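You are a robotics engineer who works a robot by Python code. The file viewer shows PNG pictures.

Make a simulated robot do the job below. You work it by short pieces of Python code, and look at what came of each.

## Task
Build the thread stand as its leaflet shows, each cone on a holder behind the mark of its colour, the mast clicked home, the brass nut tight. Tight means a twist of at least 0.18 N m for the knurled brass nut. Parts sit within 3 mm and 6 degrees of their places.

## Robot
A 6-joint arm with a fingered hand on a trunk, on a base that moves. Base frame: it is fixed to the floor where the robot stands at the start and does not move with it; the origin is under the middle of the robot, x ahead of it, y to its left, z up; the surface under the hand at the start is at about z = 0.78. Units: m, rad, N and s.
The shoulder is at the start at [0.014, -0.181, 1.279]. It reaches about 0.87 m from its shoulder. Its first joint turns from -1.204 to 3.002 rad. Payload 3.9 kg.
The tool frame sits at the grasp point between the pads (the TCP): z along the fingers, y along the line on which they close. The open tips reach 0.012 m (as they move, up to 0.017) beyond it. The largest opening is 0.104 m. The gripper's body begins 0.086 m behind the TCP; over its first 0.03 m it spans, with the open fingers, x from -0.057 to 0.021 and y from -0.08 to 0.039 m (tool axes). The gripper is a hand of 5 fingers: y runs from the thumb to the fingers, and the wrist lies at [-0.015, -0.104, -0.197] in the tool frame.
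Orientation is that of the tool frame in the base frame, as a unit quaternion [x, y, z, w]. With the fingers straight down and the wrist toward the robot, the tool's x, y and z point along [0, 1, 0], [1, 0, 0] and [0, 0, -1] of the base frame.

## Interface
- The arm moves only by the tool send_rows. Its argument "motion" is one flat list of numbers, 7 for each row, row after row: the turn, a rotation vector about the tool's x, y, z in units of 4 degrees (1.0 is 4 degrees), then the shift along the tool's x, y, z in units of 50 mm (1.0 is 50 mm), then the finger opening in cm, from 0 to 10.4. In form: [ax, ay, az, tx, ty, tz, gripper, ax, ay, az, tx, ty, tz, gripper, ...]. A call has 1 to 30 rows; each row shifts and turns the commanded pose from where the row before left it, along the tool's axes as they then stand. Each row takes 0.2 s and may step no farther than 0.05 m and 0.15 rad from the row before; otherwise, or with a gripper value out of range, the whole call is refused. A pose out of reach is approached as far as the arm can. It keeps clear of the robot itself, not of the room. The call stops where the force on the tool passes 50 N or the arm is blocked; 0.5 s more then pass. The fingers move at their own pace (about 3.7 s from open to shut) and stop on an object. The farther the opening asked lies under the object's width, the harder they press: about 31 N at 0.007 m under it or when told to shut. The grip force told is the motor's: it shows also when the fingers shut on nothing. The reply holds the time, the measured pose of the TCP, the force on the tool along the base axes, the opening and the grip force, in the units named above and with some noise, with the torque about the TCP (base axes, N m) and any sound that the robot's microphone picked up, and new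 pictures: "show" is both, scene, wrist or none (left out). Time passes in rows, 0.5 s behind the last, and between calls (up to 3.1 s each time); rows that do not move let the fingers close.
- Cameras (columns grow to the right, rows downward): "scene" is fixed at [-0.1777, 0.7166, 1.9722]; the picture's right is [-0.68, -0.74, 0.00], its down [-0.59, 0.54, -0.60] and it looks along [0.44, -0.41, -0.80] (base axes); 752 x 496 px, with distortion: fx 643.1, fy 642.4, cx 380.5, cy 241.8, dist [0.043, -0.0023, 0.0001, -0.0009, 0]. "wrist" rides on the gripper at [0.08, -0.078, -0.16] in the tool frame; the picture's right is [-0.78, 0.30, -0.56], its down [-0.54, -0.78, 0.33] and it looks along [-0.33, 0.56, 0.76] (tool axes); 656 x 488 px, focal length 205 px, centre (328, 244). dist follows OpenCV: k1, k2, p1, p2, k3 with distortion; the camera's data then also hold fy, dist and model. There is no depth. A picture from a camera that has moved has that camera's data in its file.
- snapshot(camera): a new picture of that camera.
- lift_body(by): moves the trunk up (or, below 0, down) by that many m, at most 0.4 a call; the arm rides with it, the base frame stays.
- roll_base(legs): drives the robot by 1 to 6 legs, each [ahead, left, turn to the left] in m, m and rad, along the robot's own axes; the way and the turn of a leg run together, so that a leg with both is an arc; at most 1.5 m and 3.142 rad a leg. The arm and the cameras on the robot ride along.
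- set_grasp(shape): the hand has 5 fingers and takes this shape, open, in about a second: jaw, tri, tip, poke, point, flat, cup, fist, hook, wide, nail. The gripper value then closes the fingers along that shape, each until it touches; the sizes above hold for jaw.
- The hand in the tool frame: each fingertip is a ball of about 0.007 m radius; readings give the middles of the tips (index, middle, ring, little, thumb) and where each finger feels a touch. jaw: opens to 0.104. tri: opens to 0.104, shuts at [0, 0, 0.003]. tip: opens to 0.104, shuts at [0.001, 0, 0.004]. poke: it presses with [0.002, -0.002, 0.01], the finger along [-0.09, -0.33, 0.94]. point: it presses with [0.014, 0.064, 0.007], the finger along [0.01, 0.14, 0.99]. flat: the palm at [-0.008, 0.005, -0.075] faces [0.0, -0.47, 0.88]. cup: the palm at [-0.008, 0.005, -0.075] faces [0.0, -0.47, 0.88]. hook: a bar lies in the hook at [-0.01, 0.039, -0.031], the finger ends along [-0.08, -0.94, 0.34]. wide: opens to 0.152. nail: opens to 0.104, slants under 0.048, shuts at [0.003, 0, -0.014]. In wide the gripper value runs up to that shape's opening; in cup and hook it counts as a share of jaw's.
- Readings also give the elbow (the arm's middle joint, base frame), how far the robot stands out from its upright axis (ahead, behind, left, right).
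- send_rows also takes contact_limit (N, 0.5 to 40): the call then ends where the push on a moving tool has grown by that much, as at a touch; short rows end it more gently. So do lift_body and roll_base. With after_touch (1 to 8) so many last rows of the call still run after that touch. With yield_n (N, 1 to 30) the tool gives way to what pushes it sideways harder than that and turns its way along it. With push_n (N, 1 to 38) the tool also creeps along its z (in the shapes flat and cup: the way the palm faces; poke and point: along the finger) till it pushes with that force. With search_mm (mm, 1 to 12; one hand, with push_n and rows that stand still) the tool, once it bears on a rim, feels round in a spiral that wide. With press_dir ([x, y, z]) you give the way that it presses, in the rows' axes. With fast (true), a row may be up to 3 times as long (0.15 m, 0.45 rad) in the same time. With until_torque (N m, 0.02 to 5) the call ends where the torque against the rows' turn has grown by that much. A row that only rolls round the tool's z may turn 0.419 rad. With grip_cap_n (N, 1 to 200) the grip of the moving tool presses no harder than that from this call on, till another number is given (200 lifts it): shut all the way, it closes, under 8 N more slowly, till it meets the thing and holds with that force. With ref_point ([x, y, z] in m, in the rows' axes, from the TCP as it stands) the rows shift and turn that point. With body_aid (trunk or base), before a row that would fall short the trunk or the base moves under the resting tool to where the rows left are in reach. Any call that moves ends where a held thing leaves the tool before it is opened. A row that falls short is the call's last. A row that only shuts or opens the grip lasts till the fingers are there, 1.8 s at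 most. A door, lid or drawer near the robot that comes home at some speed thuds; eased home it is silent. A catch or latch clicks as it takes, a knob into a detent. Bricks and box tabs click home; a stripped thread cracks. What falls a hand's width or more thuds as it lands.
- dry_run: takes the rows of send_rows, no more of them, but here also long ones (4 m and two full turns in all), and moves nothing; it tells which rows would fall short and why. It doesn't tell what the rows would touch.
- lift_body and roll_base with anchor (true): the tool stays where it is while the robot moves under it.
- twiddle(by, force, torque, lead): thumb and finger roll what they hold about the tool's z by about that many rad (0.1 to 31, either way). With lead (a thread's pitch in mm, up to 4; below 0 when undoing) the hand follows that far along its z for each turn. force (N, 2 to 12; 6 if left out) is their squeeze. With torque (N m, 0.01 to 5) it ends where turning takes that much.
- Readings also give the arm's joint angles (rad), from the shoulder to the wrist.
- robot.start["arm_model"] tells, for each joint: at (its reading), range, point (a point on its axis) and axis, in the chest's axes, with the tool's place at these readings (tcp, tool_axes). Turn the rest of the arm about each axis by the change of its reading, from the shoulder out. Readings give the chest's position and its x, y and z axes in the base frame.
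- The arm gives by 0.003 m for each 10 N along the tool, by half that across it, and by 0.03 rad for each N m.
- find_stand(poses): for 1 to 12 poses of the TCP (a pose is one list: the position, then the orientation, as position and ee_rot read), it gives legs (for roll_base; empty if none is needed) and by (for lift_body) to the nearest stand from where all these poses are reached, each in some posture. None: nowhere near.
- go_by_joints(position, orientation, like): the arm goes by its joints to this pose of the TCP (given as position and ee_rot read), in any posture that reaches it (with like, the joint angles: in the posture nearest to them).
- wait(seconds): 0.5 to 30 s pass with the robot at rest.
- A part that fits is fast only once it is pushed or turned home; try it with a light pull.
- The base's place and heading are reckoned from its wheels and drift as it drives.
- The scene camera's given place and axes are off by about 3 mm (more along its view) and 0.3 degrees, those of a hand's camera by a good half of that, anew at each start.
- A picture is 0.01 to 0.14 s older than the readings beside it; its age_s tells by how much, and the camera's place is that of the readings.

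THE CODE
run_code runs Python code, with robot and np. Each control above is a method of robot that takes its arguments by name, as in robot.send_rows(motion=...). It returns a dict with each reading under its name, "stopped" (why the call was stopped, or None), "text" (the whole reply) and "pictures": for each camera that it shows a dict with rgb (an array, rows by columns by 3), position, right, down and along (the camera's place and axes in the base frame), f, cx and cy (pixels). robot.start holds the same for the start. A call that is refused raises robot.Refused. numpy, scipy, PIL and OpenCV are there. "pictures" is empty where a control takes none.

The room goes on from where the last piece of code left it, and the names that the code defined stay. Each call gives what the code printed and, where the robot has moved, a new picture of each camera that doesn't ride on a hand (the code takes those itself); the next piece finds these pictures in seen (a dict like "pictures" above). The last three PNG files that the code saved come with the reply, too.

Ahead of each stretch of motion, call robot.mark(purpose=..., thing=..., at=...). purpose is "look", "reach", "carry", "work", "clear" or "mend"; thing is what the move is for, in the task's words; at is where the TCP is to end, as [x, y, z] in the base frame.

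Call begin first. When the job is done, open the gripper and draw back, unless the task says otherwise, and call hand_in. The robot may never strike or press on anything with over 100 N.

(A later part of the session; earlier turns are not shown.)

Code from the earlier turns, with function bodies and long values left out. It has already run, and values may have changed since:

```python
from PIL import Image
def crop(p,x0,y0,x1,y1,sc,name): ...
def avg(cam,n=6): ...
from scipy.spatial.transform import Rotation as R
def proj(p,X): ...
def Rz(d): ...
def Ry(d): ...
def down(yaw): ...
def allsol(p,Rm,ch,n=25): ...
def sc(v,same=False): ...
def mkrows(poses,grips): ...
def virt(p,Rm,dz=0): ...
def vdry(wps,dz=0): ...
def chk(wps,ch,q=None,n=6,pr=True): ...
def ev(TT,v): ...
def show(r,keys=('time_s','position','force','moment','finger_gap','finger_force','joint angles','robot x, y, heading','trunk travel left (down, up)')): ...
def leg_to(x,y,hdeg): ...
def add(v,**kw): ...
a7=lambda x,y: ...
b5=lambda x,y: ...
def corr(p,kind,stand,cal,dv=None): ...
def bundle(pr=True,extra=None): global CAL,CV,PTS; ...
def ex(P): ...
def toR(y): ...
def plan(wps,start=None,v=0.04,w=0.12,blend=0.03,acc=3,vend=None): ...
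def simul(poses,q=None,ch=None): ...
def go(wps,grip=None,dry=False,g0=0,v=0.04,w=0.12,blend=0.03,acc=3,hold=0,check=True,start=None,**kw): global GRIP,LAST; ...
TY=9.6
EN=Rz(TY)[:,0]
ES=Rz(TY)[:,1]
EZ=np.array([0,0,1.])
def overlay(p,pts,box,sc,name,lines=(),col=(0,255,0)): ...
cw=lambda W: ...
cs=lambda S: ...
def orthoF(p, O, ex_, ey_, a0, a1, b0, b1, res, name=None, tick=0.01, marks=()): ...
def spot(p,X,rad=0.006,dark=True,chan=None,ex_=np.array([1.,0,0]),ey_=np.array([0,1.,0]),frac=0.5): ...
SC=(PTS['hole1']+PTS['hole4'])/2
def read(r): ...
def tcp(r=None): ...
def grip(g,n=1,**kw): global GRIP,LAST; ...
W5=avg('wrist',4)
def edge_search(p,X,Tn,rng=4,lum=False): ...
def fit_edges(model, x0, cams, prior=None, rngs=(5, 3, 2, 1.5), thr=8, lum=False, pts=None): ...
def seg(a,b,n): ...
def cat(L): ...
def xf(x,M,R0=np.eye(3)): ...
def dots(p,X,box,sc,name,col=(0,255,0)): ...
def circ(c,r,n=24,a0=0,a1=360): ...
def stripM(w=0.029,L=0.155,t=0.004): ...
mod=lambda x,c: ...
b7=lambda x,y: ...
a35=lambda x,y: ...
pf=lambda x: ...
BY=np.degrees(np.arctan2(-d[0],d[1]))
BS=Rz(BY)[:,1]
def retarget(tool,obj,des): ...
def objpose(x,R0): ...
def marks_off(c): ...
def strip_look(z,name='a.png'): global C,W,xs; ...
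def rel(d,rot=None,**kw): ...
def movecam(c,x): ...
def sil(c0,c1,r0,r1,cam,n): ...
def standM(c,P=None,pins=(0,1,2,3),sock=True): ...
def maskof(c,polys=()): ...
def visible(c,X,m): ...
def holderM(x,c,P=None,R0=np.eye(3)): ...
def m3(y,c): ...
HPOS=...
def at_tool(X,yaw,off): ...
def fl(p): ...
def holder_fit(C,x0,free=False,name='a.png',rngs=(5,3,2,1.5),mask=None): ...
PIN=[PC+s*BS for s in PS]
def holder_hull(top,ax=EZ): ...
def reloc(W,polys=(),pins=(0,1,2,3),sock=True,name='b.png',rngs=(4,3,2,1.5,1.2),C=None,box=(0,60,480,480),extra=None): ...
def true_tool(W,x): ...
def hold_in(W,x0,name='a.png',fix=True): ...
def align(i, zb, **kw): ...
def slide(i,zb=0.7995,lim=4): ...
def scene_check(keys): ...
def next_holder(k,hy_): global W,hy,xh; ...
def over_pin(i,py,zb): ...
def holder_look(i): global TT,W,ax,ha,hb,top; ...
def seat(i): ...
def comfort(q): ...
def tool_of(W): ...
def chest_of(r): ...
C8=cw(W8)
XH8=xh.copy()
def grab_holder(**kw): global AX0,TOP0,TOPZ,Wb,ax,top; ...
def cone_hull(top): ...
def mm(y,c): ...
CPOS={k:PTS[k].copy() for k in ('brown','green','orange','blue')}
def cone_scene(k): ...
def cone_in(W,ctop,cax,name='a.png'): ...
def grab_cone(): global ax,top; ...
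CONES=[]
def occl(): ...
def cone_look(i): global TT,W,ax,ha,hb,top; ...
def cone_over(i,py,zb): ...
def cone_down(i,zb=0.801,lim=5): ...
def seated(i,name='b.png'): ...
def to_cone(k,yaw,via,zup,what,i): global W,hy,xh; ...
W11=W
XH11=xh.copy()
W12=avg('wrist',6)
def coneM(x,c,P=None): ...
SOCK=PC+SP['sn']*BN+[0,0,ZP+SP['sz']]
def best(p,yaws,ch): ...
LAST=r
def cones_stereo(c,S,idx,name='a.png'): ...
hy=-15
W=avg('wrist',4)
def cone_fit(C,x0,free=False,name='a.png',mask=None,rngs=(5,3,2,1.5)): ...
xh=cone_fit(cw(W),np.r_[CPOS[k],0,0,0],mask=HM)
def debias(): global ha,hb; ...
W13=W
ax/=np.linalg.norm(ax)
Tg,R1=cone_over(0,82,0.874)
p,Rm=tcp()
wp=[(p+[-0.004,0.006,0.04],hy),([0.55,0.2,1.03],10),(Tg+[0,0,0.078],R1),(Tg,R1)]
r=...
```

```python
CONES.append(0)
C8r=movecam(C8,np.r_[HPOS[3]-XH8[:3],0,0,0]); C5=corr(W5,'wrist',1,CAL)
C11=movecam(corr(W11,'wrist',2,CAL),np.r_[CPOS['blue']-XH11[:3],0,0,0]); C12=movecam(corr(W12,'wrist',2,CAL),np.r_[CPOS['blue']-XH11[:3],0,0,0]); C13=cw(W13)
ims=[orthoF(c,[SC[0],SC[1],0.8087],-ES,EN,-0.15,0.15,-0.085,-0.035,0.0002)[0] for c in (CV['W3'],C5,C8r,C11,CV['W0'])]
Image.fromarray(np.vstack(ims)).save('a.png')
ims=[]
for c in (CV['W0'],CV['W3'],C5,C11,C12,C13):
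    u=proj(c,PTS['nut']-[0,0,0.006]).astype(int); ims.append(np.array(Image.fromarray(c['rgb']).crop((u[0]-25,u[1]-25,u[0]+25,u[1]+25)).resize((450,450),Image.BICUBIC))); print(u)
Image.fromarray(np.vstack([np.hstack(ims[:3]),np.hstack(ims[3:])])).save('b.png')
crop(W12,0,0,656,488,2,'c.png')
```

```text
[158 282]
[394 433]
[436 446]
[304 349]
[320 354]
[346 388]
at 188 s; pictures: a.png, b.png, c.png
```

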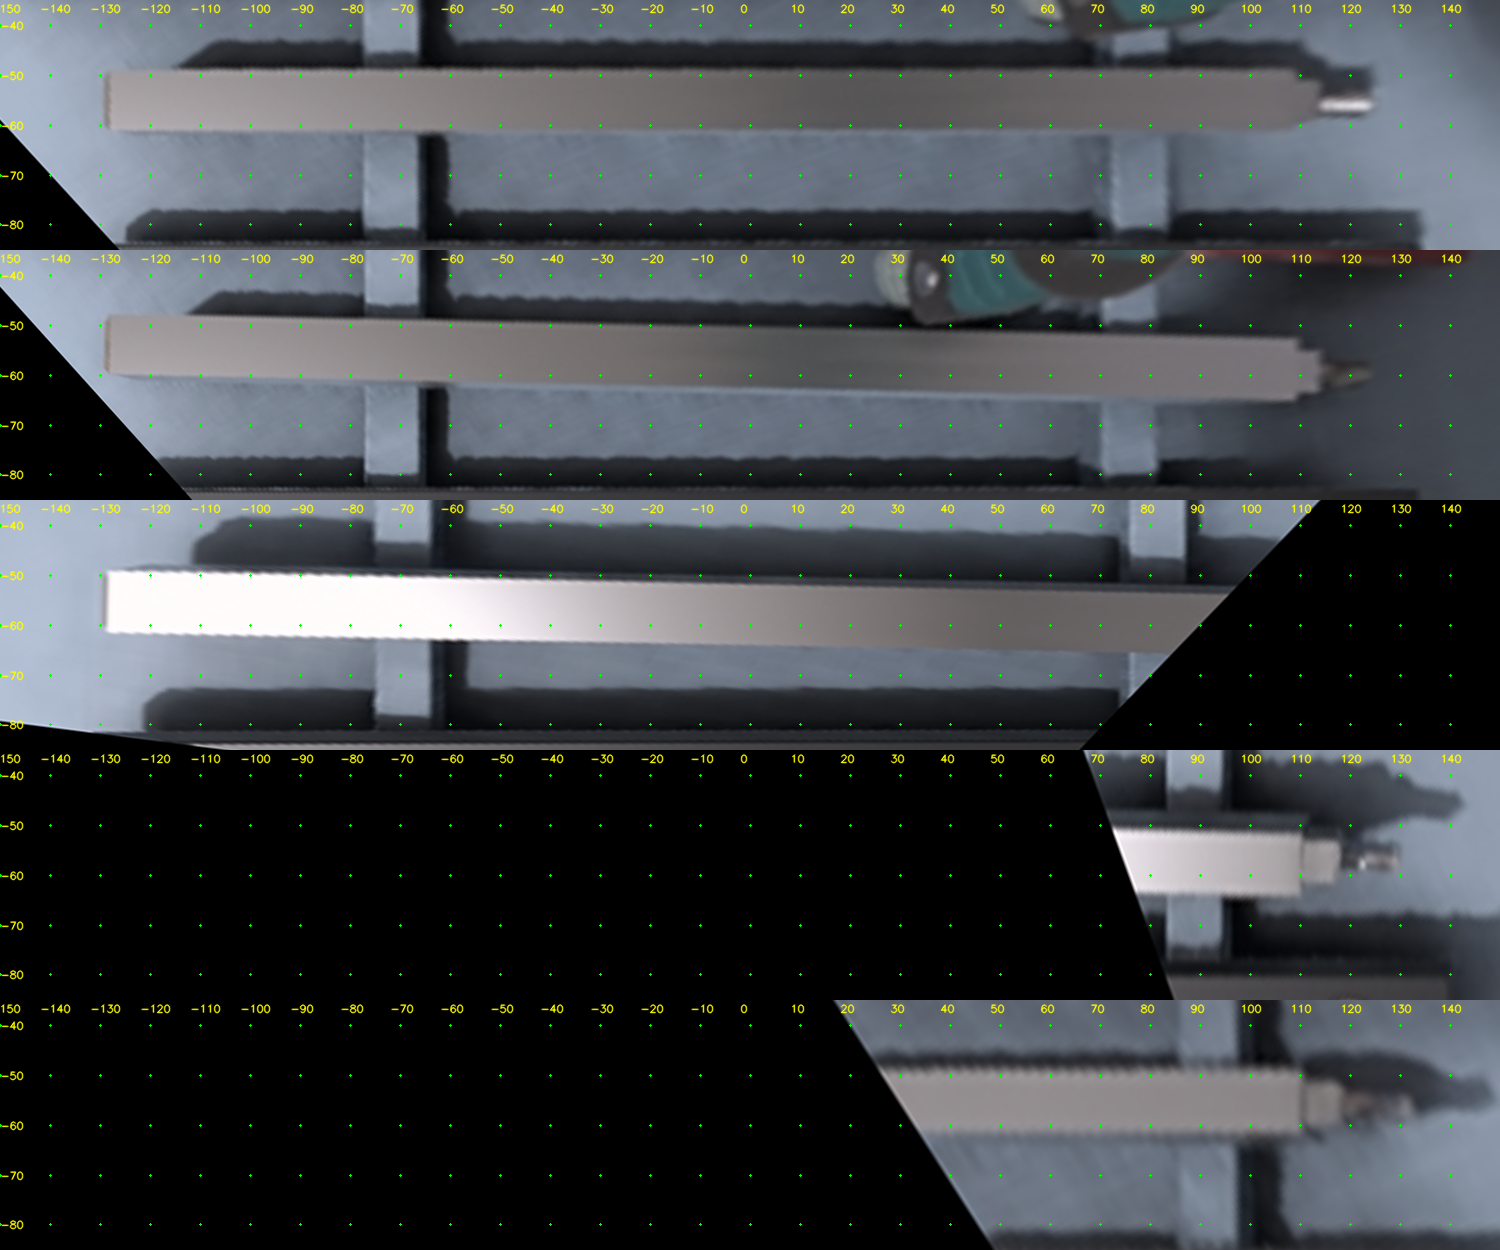

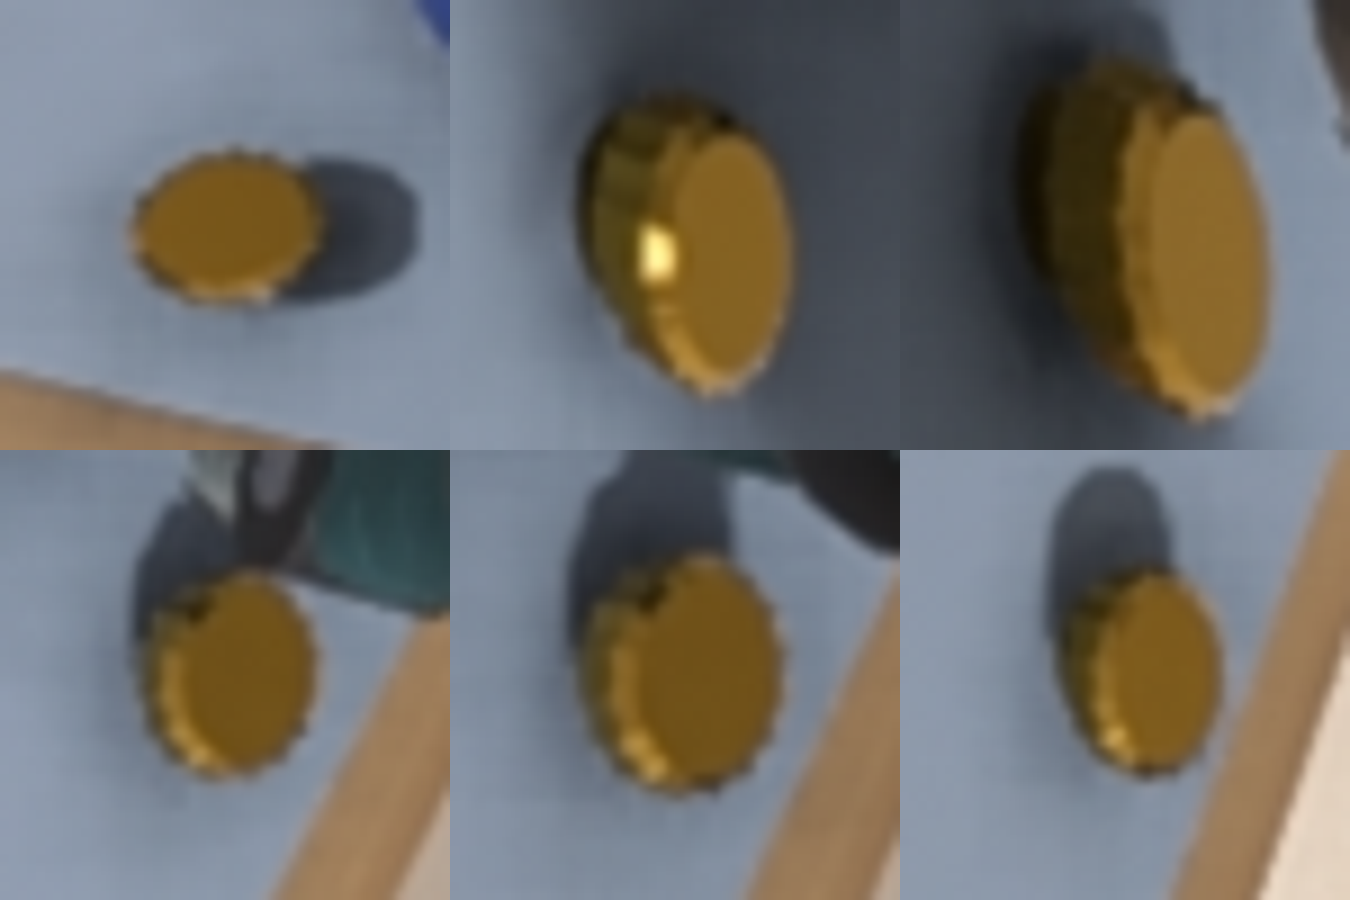

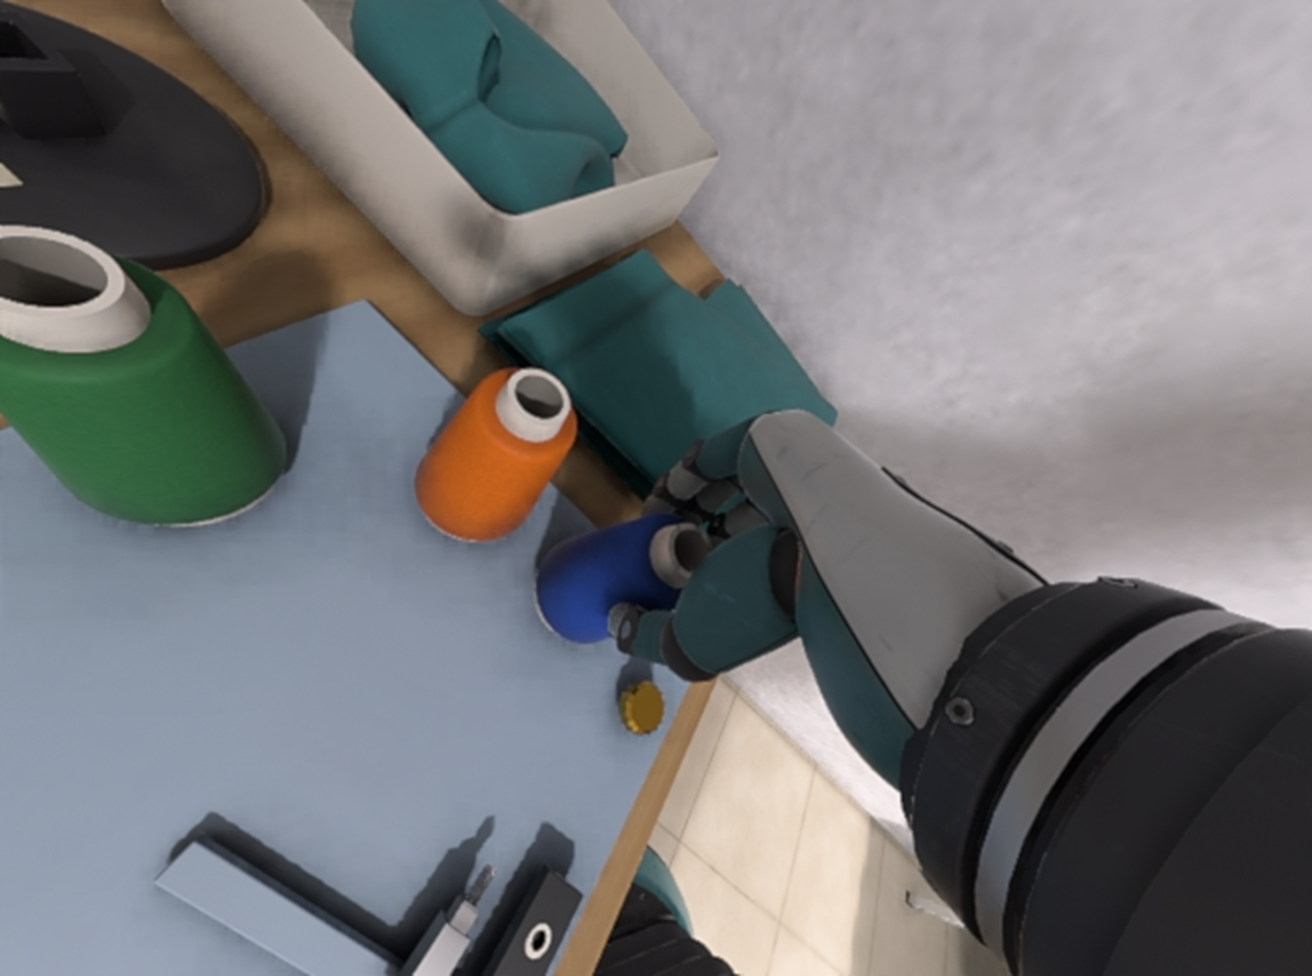

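```python
AM_=19.5; MY=TY-1.1
MB=SC+0.1297*ES-0.0542*EN; MB[2]=0.8027   # middle of the foot
MDIR=-Rz(MY)[:,1]; MN=Rz(MY)[:,0]
RMP=down(MY)@Ry(AM_); RMF=Rz(BY-MY)@R.from_rotvec(-np.pi/2*MN).as_matrix()@RMP
GM=MB+0.173*MDIR+0.0008*MN+[0,0,0.005]
p,Rm=tcp()
wp1=[([p[0],p[1],0.975],Rm),([0.48,0.27,0.975],down(25)),(GM+[0,0.008,0.06],down(MY)@Ry(AM_-3)),(GM+[0,0,0.03],RMP)]
go(wp1+[(GM,RMP)],v=0.036,w=0.14,dry=True)
q1,_=simul(plan(wp1+[(GM,RMP)]))
ch=chest_of(LAST)
for D_ in ((-0.0,0.21),(0.02,0.22),(-0.02,0.25),(0.0,0.27)):
    HF=np.r_[SOCK[:2]+0.005*BS[:2],1.115]-[D_[0],D_[1],0]
    Rmid=R.from_rotvec(np.radians(-25)*MN).as_matrix()@RMP
    wp2=[(GM+[0,0,0.03],RMP),(GM+[0.01,0.07,0.17],Rmid),(HF,RMF),(HF-[0,0,0.15],RMF)]
    print(D_); simul(plan(wp2,start=(GM,RMP)),q1)
    ps=plan(wp1+[(GM,RMP)]+wp2,v=0.07,w=0.25,acc=0)
    print(len(ps),robot.dry_run(motion=mkrows(ps,[2]*(len(ps)-1)))['text'][:260])
```

```text
rows 24 err 0.0001 min [-0.77 -0.2   0.    0.48 -0.01 -1.45 -0.58] max [ 0.96  1.1   0.    1.94  0.33 -0.34  1.74] dq 0.28 end [-0.58  0.85  0.    1.59  0.3  -0.35  1.25]
every row is in reach
fingertips at the last pose, as now bent (base frame): [[0.489, 0.019, 0.807], [0.491, 0.002, 0.801], [0.487, -0.016, 0.8], [0.492, -0.034, 0.806], [0.437, 0.004, 0.806]]
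rows 22 err 0.0001 min [-0.78 -0.2   0.    0.48 -0.01 -1.45 -0.58] max [ 0.96  1.12  0.    1.94  0.32 -0.35  1.77] dq 0.29 end [-0.58  0.85  0.    1.59  0.3  -0.35  1.25]
(-0.0, 0.21)
rows 22 err 0.5507 min [-1.15  0.85  0.    1.59  0.11 -1.08  1.25] max [-0.58  2.57  0.    2.15  2.28 -0.35  2.11] dq 0.37 end [-1.15  2.57  0.    1.66  1.73 -1.06  1.91]
22 would fall short: row 13, 14 (row 13: the arm can't take that pose from this posture; short by 0.032 m and 0.087 rad; another posture of the arm reaches the last pose; with body_aid the robot looks for a place from which the rows are in reach)
fingertips at th
(0.02, 0.22)
rows 22 err 0.5656 min [-1.15  0.85  0.    1.59  0.11 -1.1   1.25] max [-0.58  2.57  0.    2.17  2.38 -0.35  2.12] dq 0.40 end [-1.15  2.57  0.    1.71  1.78 -1.03  1.95]
22 would fall short: row 13, 14 (row 13: the arm can't take that pose from this posture; short by 0.032 m and 0.087 rad; another posture of the arm reaches the last pose; with body_aid the robot looks for a place from which the rows are in reach)
fingertips at th
(-0.02, 0.25)
rows 22 err 0.4790 min [-1.15  0.85  0.    1.59  0.11 -1.14  1.25] max [-0.58  2.57  0.    2.14  1.98 -0.35  2.06] dq 0.29 end [-1.15  2.57  0.    1.68  1.5  -1.14  1.91]
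22 would fall short: row 13, 14 (row 13: the arm can't take that pose from this posture; short by 0.032 m and 0.087 rad; another posture of the arm reaches the last pose; with body_aid the robot looks for a place from which the rows are in reach)
fingertips at th
(0.0, 0.27)
rows 22 err 0.4874 min [-1.15  0.85  0.    1.59  0.11 -1.14  1.25] max [-0.58  2.57  0.    2.17  2.05 -0.35  2.06] dq 0.35 end [-1.15  2.57  0.    1.76  1.49 -1.14  1.98]
22 would fall short: row 13, 14 (row 13: the arm can't take that pose from this posture; short by 0.032 m and 0.087 rad; another posture of the arm reaches the last pose; with body_aid the robot looks for a place from which the rows are in reach)
fingertips at th
at 188 s; pictures: scene
```

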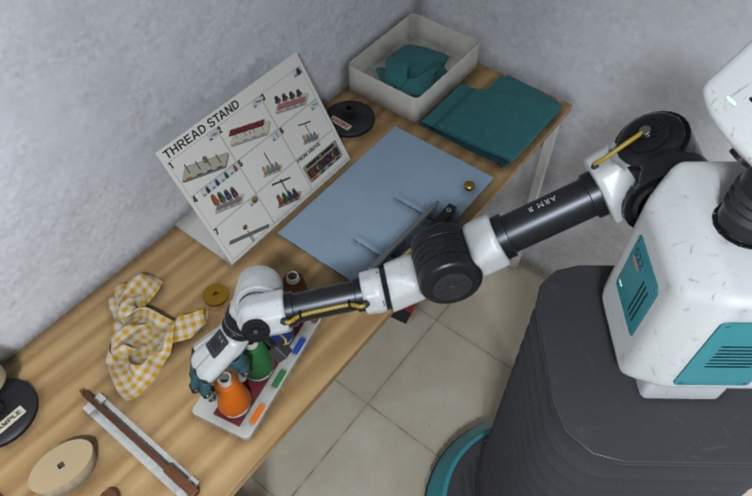

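```python
rotm=lambda a:R.from_rotvec(np.radians(-a)*MN).as_matrix()@RMP
wp1=[([p[0],p[1],0.975],Rm),([0.49,0.27,0.975],down(20)),(GM+[0,0.035,0.062],rotm(12)),(GM+[0,0.003,0.026],RMP)]
q1,_=simul(plan(wp1+[(GM,RMP)],v=0.034))
for D_ in ((-0.0,0.21),(0.02,0.22),(-0.02,0.25),(0.0,0.27)):
    HF=np.r_[SOCK[:2]+0.005*BS[:2],1.115]-[D_[0],D_[1],0]
    wp2=[(GM+[0,0.004,0.022],RMP),(GM+[0.005,0.07,0.10],rotm(20)),(GM+[0.01,0.15,0.22],rotm(57)),(HF,RMF),(HF-[0,0,0.15],RMF)]
    print(D_); simul(plan(wp2,start=(GM,RMP),v=0.025,w=0.09),q1)
    ps=plan(wp1+[(GM,RMP)]+wp2,v=0.06,w=0.2,acc=0)
    print(len(ps),robot.dry_run(motion=mkrows(ps,[2]*(len(ps)-1)))['text'][:200])
```

```text
rows 26 err 0.0001 min [-0.65 -0.2   0.    0.48 -0.06 -1.46 -0.58] max [ 0.96  0.97  0.    1.91  0.3  -0.35  1.45] dq 0.23 end [-0.58  0.85  0.    1.59  0.3  -0.35  1.25]
(-0.0, 0.21)
rows 29 err 0.0001 min [-0.64 -0.18  0.    0.89 -1.45 -1.72 -0.08] max [ 0.57  0.95  0.    1.97  0.3  -0.35  1.43] dq 0.20 end [ 0.5  -0.14  0.    0.89 -1.45 -1.38  0.34]
25 every row is in reach
fingertips at the last pose, as now bent (base frame): [[0.501, 0.287, 0.957], [0.502, 0.281, 0.974], [0.497, 0.277, 0.991], [0.497, 0.284, 1.01], [0.451, 0.265, 0.964]]
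(0.02, 0.22)
rows 29 err 0.0001 min [-0.64 -0.21  0.    1.   -1.47 -1.72 -0.12] max [ 0.51  0.95  0.    1.97  0.3  -0.35  1.43] dq 0.20 end [ 0.43 -0.17  0.    1.   -1.47 -1.39  0.3 ]
25 every row is in reach
fingertips at the last pose, as now bent (base frame): [[0.481, 0.277, 0.957], [0.482, 0.271, 0.974], [0.477, 0.267, 0.992], [0.477, 0.274, 1.01], [0.431, 0.255, 0.964]]
(-0.02, 0.25)
rows 29 err 0.0001 min [-0.64 -0.09  0.    1.   -1.38 -1.72 -0.13] max [ 0.52  0.95  0.    1.97  0.3  -0.35  1.43] dq 0.20 end [ 0.44 -0.07  0.    1.   -1.38 -1.34  0.28]
25 every row is in reach
fingertips at the last pose, as now bent (base frame): [[0.521, 0.247, 0.957], [0.522, 0.241, 0.974], [0.517, 0.237, 0.992], [0.517, 0.244, 1.01], [0.472, 0.225, 0.964]]
(0.0, 0.27)
rows 29 err 0.0001 min [-0.64 -0.11  0.    1.15 -1.38 -1.72 -0.18] max [ 0.45  0.95  0.    1.97  0.3  -0.35  1.43] dq 0.20 end [ 0.34 -0.08  0.    1.15 -1.38 -1.35  0.23]
25 every row is in reach
fingertips at the last pose, as now bent (base frame): [[0.501, 0.227, 0.957], [0.502, 0.221, 0.974], [0.497, 0.217, 0.992], [0.497, 0.224, 1.01], [0.452, 0.205, 0.964]]
at 188 s; pictures: scene
```

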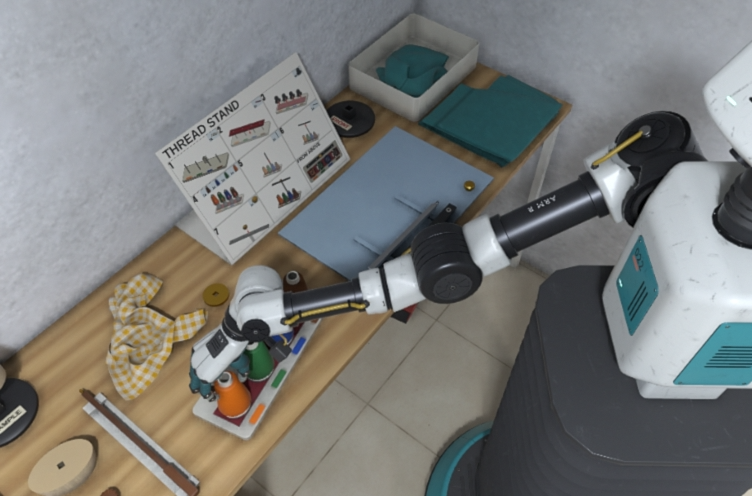

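```python
robot.mark(purpose='clear',thing='orange cone',at=fl([p[0],p[1],0.975]))
grip(5.6); seated(0,'c.png')
robot.mark(purpose='reach',thing='mast',at=fl(GM))
r=go(wp1,grip=1.9,g0=7,v=0.031,w=0.125,acc=4); assert r and not r['stopped']
print(r['fingertips'])
W=avg('wrist',6); C=cw(W)
# mast frame: origin at the foot's middle, z along the mast to the stud, x toward the fingers, y toward the palm (up while it lies)
RML=np.array([MN,EZ,MDIR]).T; print(np.linalg.det(RML))
def mastTop(x,c,R0=RML):
    h=0.006; return xf(x,cat([seg([h,h,0.004],[h,h,0.15],40),seg([-h,h,0.004],[-h,h,0.15],40),seg([-0.004,h,0.001],[0.004,h,0.001],8)]),R0)
xm=fit_edges(mastTop,np.r_[MB,0,0,0],[C],prior=np.array([.01,.01,.0001,.0001,.0001,.05]),lum=True,rngs=(4,3,2)); print((xm[:3]-MB)*1000,np.degrees(xm[3:]))
dots(C,mastTop(xm,C)[0],(0,100,460,440),3,'a.png')
orthoF(C,[SC[0],SC[1],0.7967],-ES,EN,-0.17,0.17,-0.12,0.05,0.00025,'b.png');
```

```text
stopped: None {'time_s': 189.4, 'position': [0.3787, 0.5755, 0.887], 'force': [0.4, -0.4, 0.0], 'moment': [-0.02, 0.01, -0.02], 'finger_gap': 0.0572, 'finger_force': 0.0, 'joint angles': [0.946, -0.19, 0.0, 0.492, 0.232, -0.874, -0.585], 'robot x, y, heading': [-0.1174, 0.1229, 0.815], 'trunk travel left (down, up)': [-0.442, 0.015]}
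  extra: {'mean force': [0.2, 0.13, 0.46], "joints allow a turn about the tool's z of": [1.047, 0.0]}
  tips [[0.0055, 0.0346, 0.0045], [-0.0107, 0.035, 0.0039], [-0.0279, 0.0365, 0.0002], [-0.042, 0.038, -0.012], [-0.0002, -0.0363, 0.0023]]
reloc mm/mrad [-2.1  2.3 -1.4 -1.2 -0.4  0.1] n 73 med 0.10
fit: n 39 med px 0.07
seated cone 0 top [  0.7   1.3 913.9] tilt [ 0.  -0.1]
rows 28 err 0.0001 min [-0.67 -0.2   0.    0.49 -0.06 -1.45 -0.59] max [ 0.95  0.97  0.    1.91  0.24 -0.35  1.47] dq 0.17 end [-0.67  0.95  0.    1.66  0.19 -0.35  1.47]
stopped: None {'time_s': 195.7, 'position': [0.4596, 0.0116, 0.8334], 'force': [-0.1, 0.4, -0.3], 'moment': [-0.03, -0.01, 0.0], 'finger_gap': 0.0164, 'finger_force': 0.1, 'joint angles': [-0.668, 0.949, 0.0, 1.686, 0.164, -0.374, 1.489], 'robot x, y, heading': [-0.1174, 0.1229, 0.815], 'trunk travel left (down, up)': [-0.442, 0.015]}
  extra: {"joints allow a turn about the tool's z of": [2.618, -0.175]}
  off target mm [-0.8  0.4  0.3] deg [-0.14 -0.27  0.16]
[[0.006, 0.0163, 0.0038], [-0.0117, 0.0171, 0.0034], [-0.0279, 0.0164, 0.0], [-0.0421, 0.0198, -0.0121], [-0.0004, -0.0168, 0.0037]]
1.0000000000000002
fit: n 80 med px 0.10
[ 0.5304 -1.4953  0.0104] [-0.0001 -0.     -0.1287]
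at 196 s; pictures: scene, c.png, a.png, b.png
```

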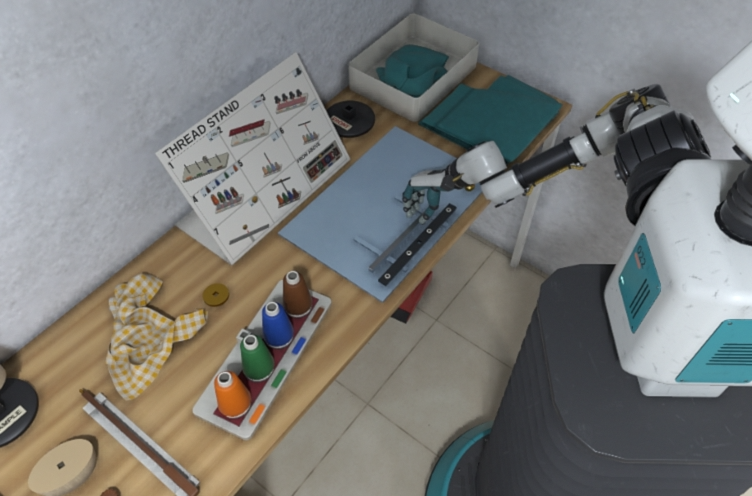

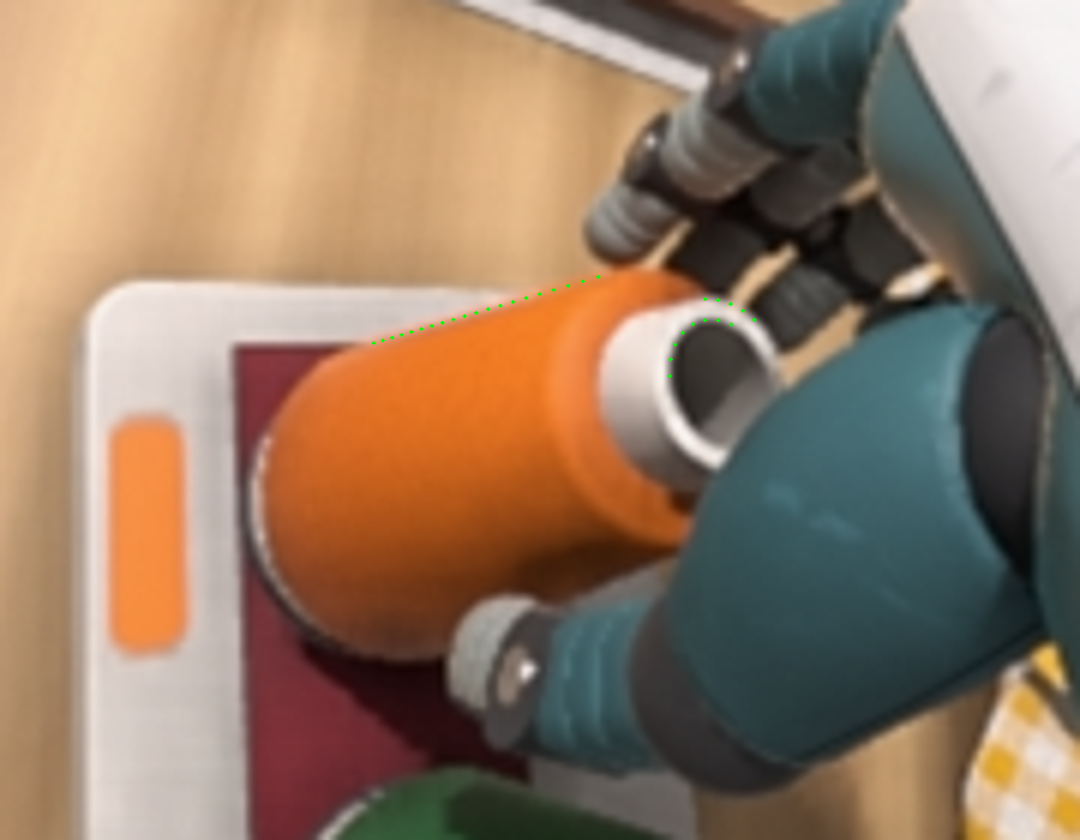

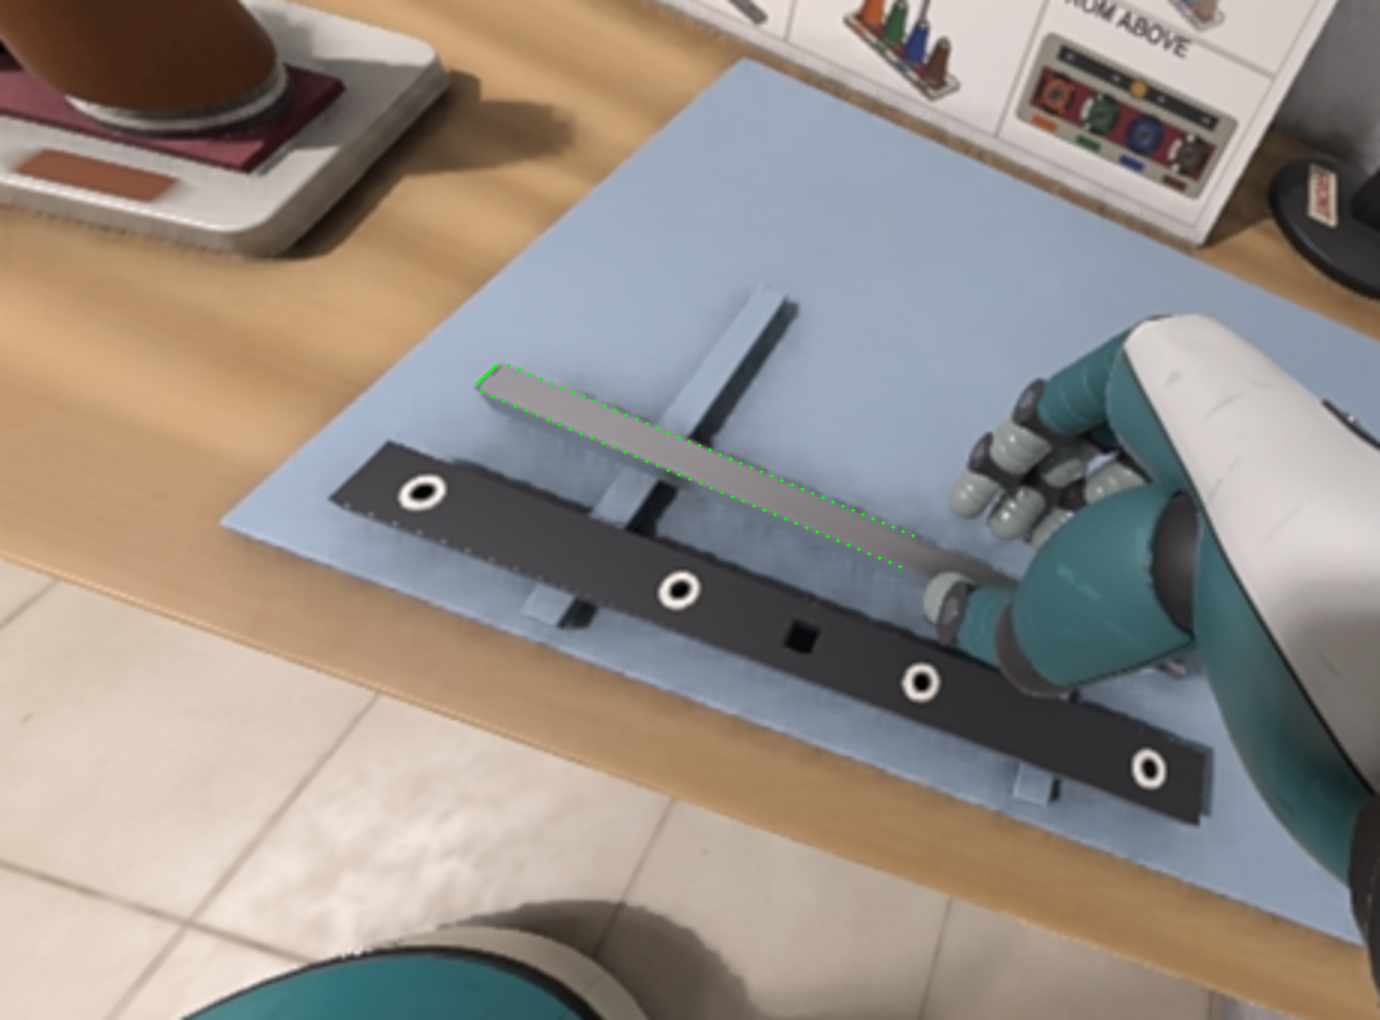

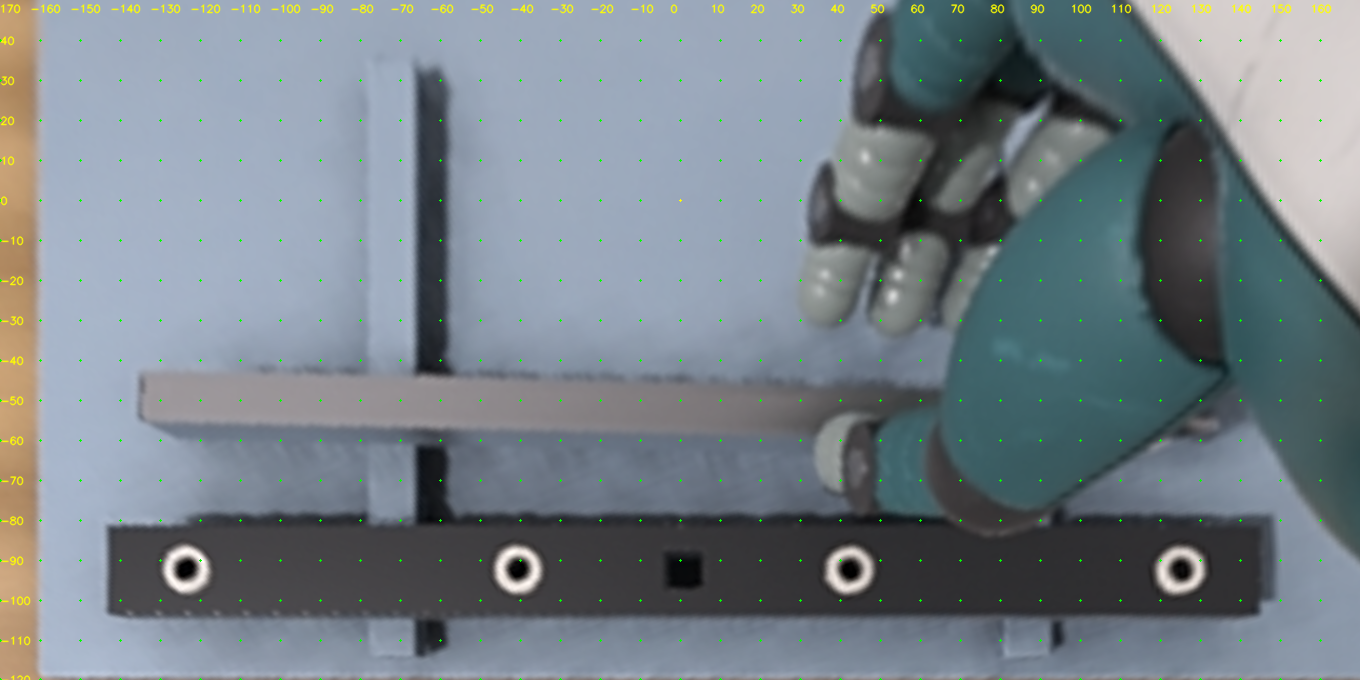

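```python
W14=W; C14=C
o,Ro=objpose(xm,RML)
GM=o+0.1725*Ro[:,2]+0.001*MN+[0,0,0.0052]
r=go([(GM+[0,0,0.016],RMP),(GM,RMP)],grip=2.15,v=0.004,acc=1,blend=0.004,contact_limit=3,check=False)
W=avg('wrist',6); C=cw(W); t=tool_of(W)
xm=fit_edges(mastTop,xm,[C],prior=np.array([.01,.01,.0001,.0001,.0001,.05]),lum=True,rngs=(4,3,2))
o,Ro=objpose(xm,RML); print('tcp in mast frame',Ro.T@(t[0]-o))
e1=spot(C,PTS['eye1'],rad=0.009,dark=False)[0]; e4=spot(C,PTS['eye4'],rad=0.009,dark=False)[0]; print('eye spacing',np.linalg.norm(e1-e4))
dots(C,mastTop(xm,C)[0],(0,100,460,440),3,'a.png');
```

```text
stopped: None {'time_s': 198.4, 'position': [0.4625, 0.008, 0.8081], 'force': [-0.2, 0.3, 0.4], 'moment': [0.01, -0.01, 0.01], 'finger_gap': 0.0195, 'finger_force': 0.1, 'joint angles': [-0.583, 0.853, 0.0, 1.613, 0.291, -0.367, 1.264], 'robot x, y, heading': [-0.1174, 0.1229, 0.815], 'trunk travel left (down, up)': [-0.442, 0.015]}
  extra: {"joints allow a turn about the tool's z of": [3.142, -0.175]}
  off target mm [0.6 1.4 1.1] deg [0.23 0.18 0.24]
fit: n 68 med px 0.09
tcp in mast frame [0.0024 0.0063 0.1714]
eye spacing 0.24018788902199237
at 198 s; pictures: scene, a.png
```

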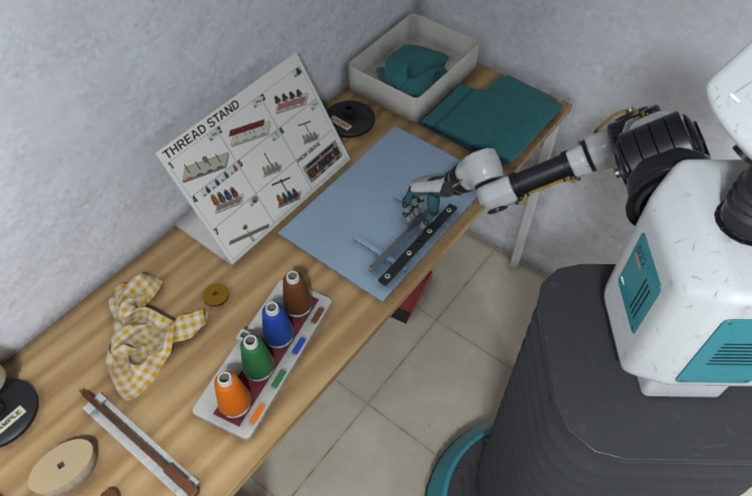

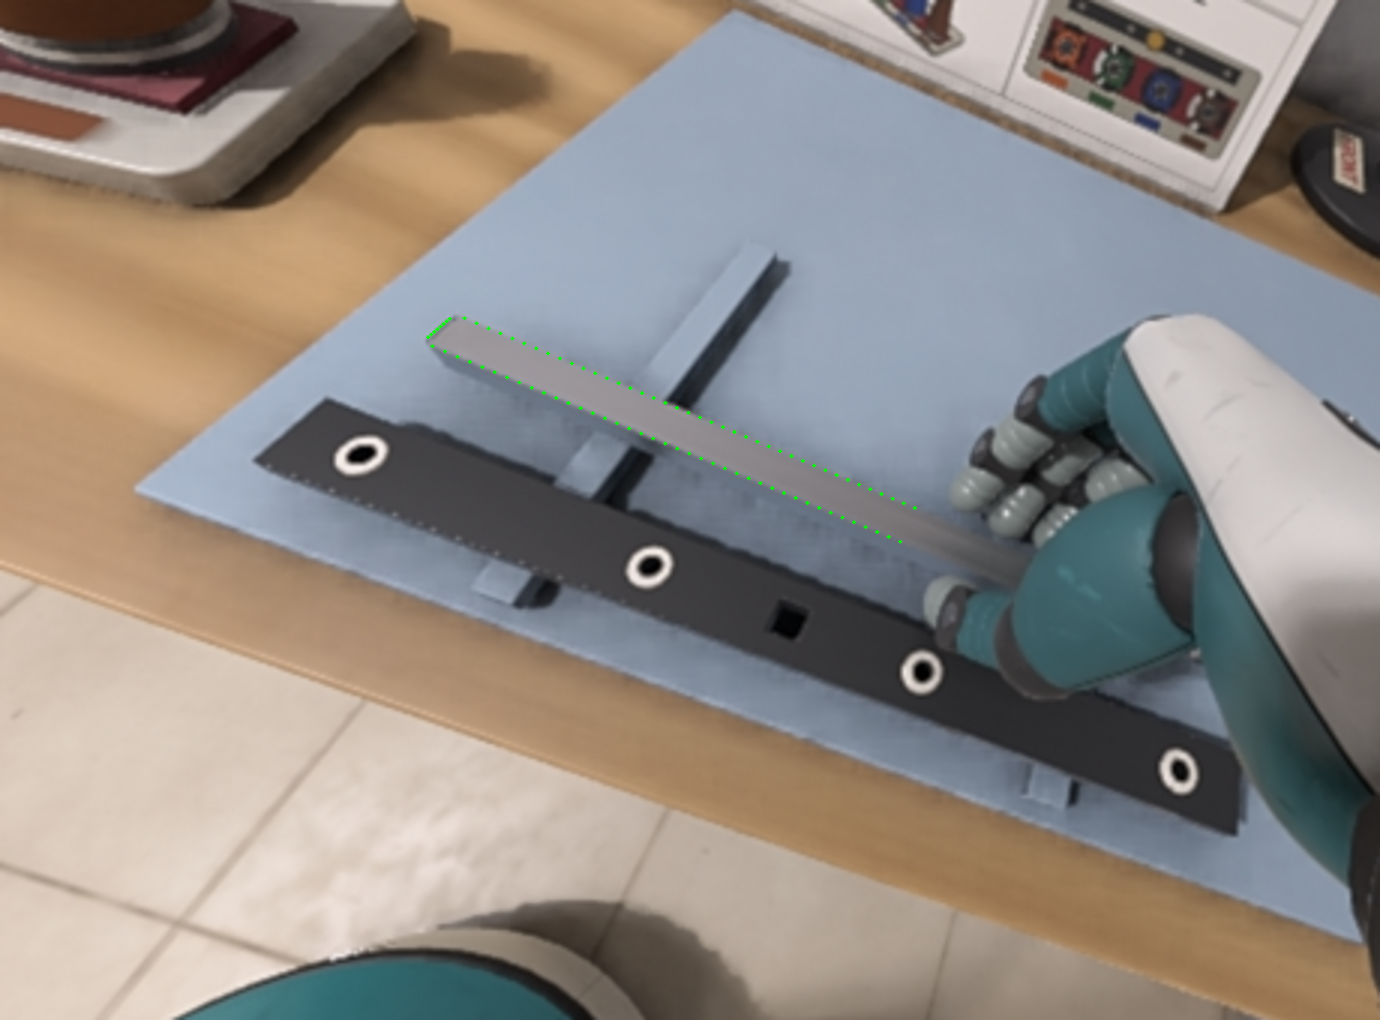

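```python
d=t[1].T@(-0.0016*MN+[0,0,-0.0018])
r=robot.send_rows(motion=[0,0,0]+[float(v) for v in d/0.05]+[2.15]+[0,0,0,0,0,0,0.0]*2,grip_cap_n=200); LAST=r; GRIP=0.0; show(r); print(r['fingertips'])
W=avg('wrist',8); C=cw(W); t=tool_of(W)
crop(W,0,100,460,440,3,'a.png')
orthoF(C,[SC[0],SC[1],0.8087],-ES,EN,-0.15,0.15,-0.11,-0.02,0.0002,'b.png');
```

```text
stopped: None {'time_s': 199.8, 'position': [0.4597, 0.0077, 0.8069], 'force': [1.4, -0.2, 1.8], 'moment': [-0.03, 0.0, 0.01], 'finger_gap': 0.0058, 'finger_force': 31.1, 'joint angles': [-0.583, 0.848, 0.0, 1.609, 0.29, -0.363, 1.258], 'robot x, y, heading': [-0.1174, 0.1229, 0.815], 'trunk travel left (down, up)': [-0.442, 0.015]}
  extra: {'mean force': [0.37, 0.53, 1.62], 'touch': [[0.0055, 0.0082, 0.0036], [-0.0089, 0.0059, 0.0026], [-0.0261, 0.0008, 0.0004], [-0.046, 0.007, -0.005], [0.0008, -0.005, 0.0023]], "joints allow a turn about the tool's z of": [3.142, -0.175]}
[[0.0046, 0.0127, 0.0038], [-0.0101, 0.0091, 0.0026], [-0.0279, 0.0059, 0.0004], [-0.0423, 0.0071, -0.0129], [0.0022, -0.0094, 0.0016]]
at 200 s; pictures: scene, a.png, b.png
```

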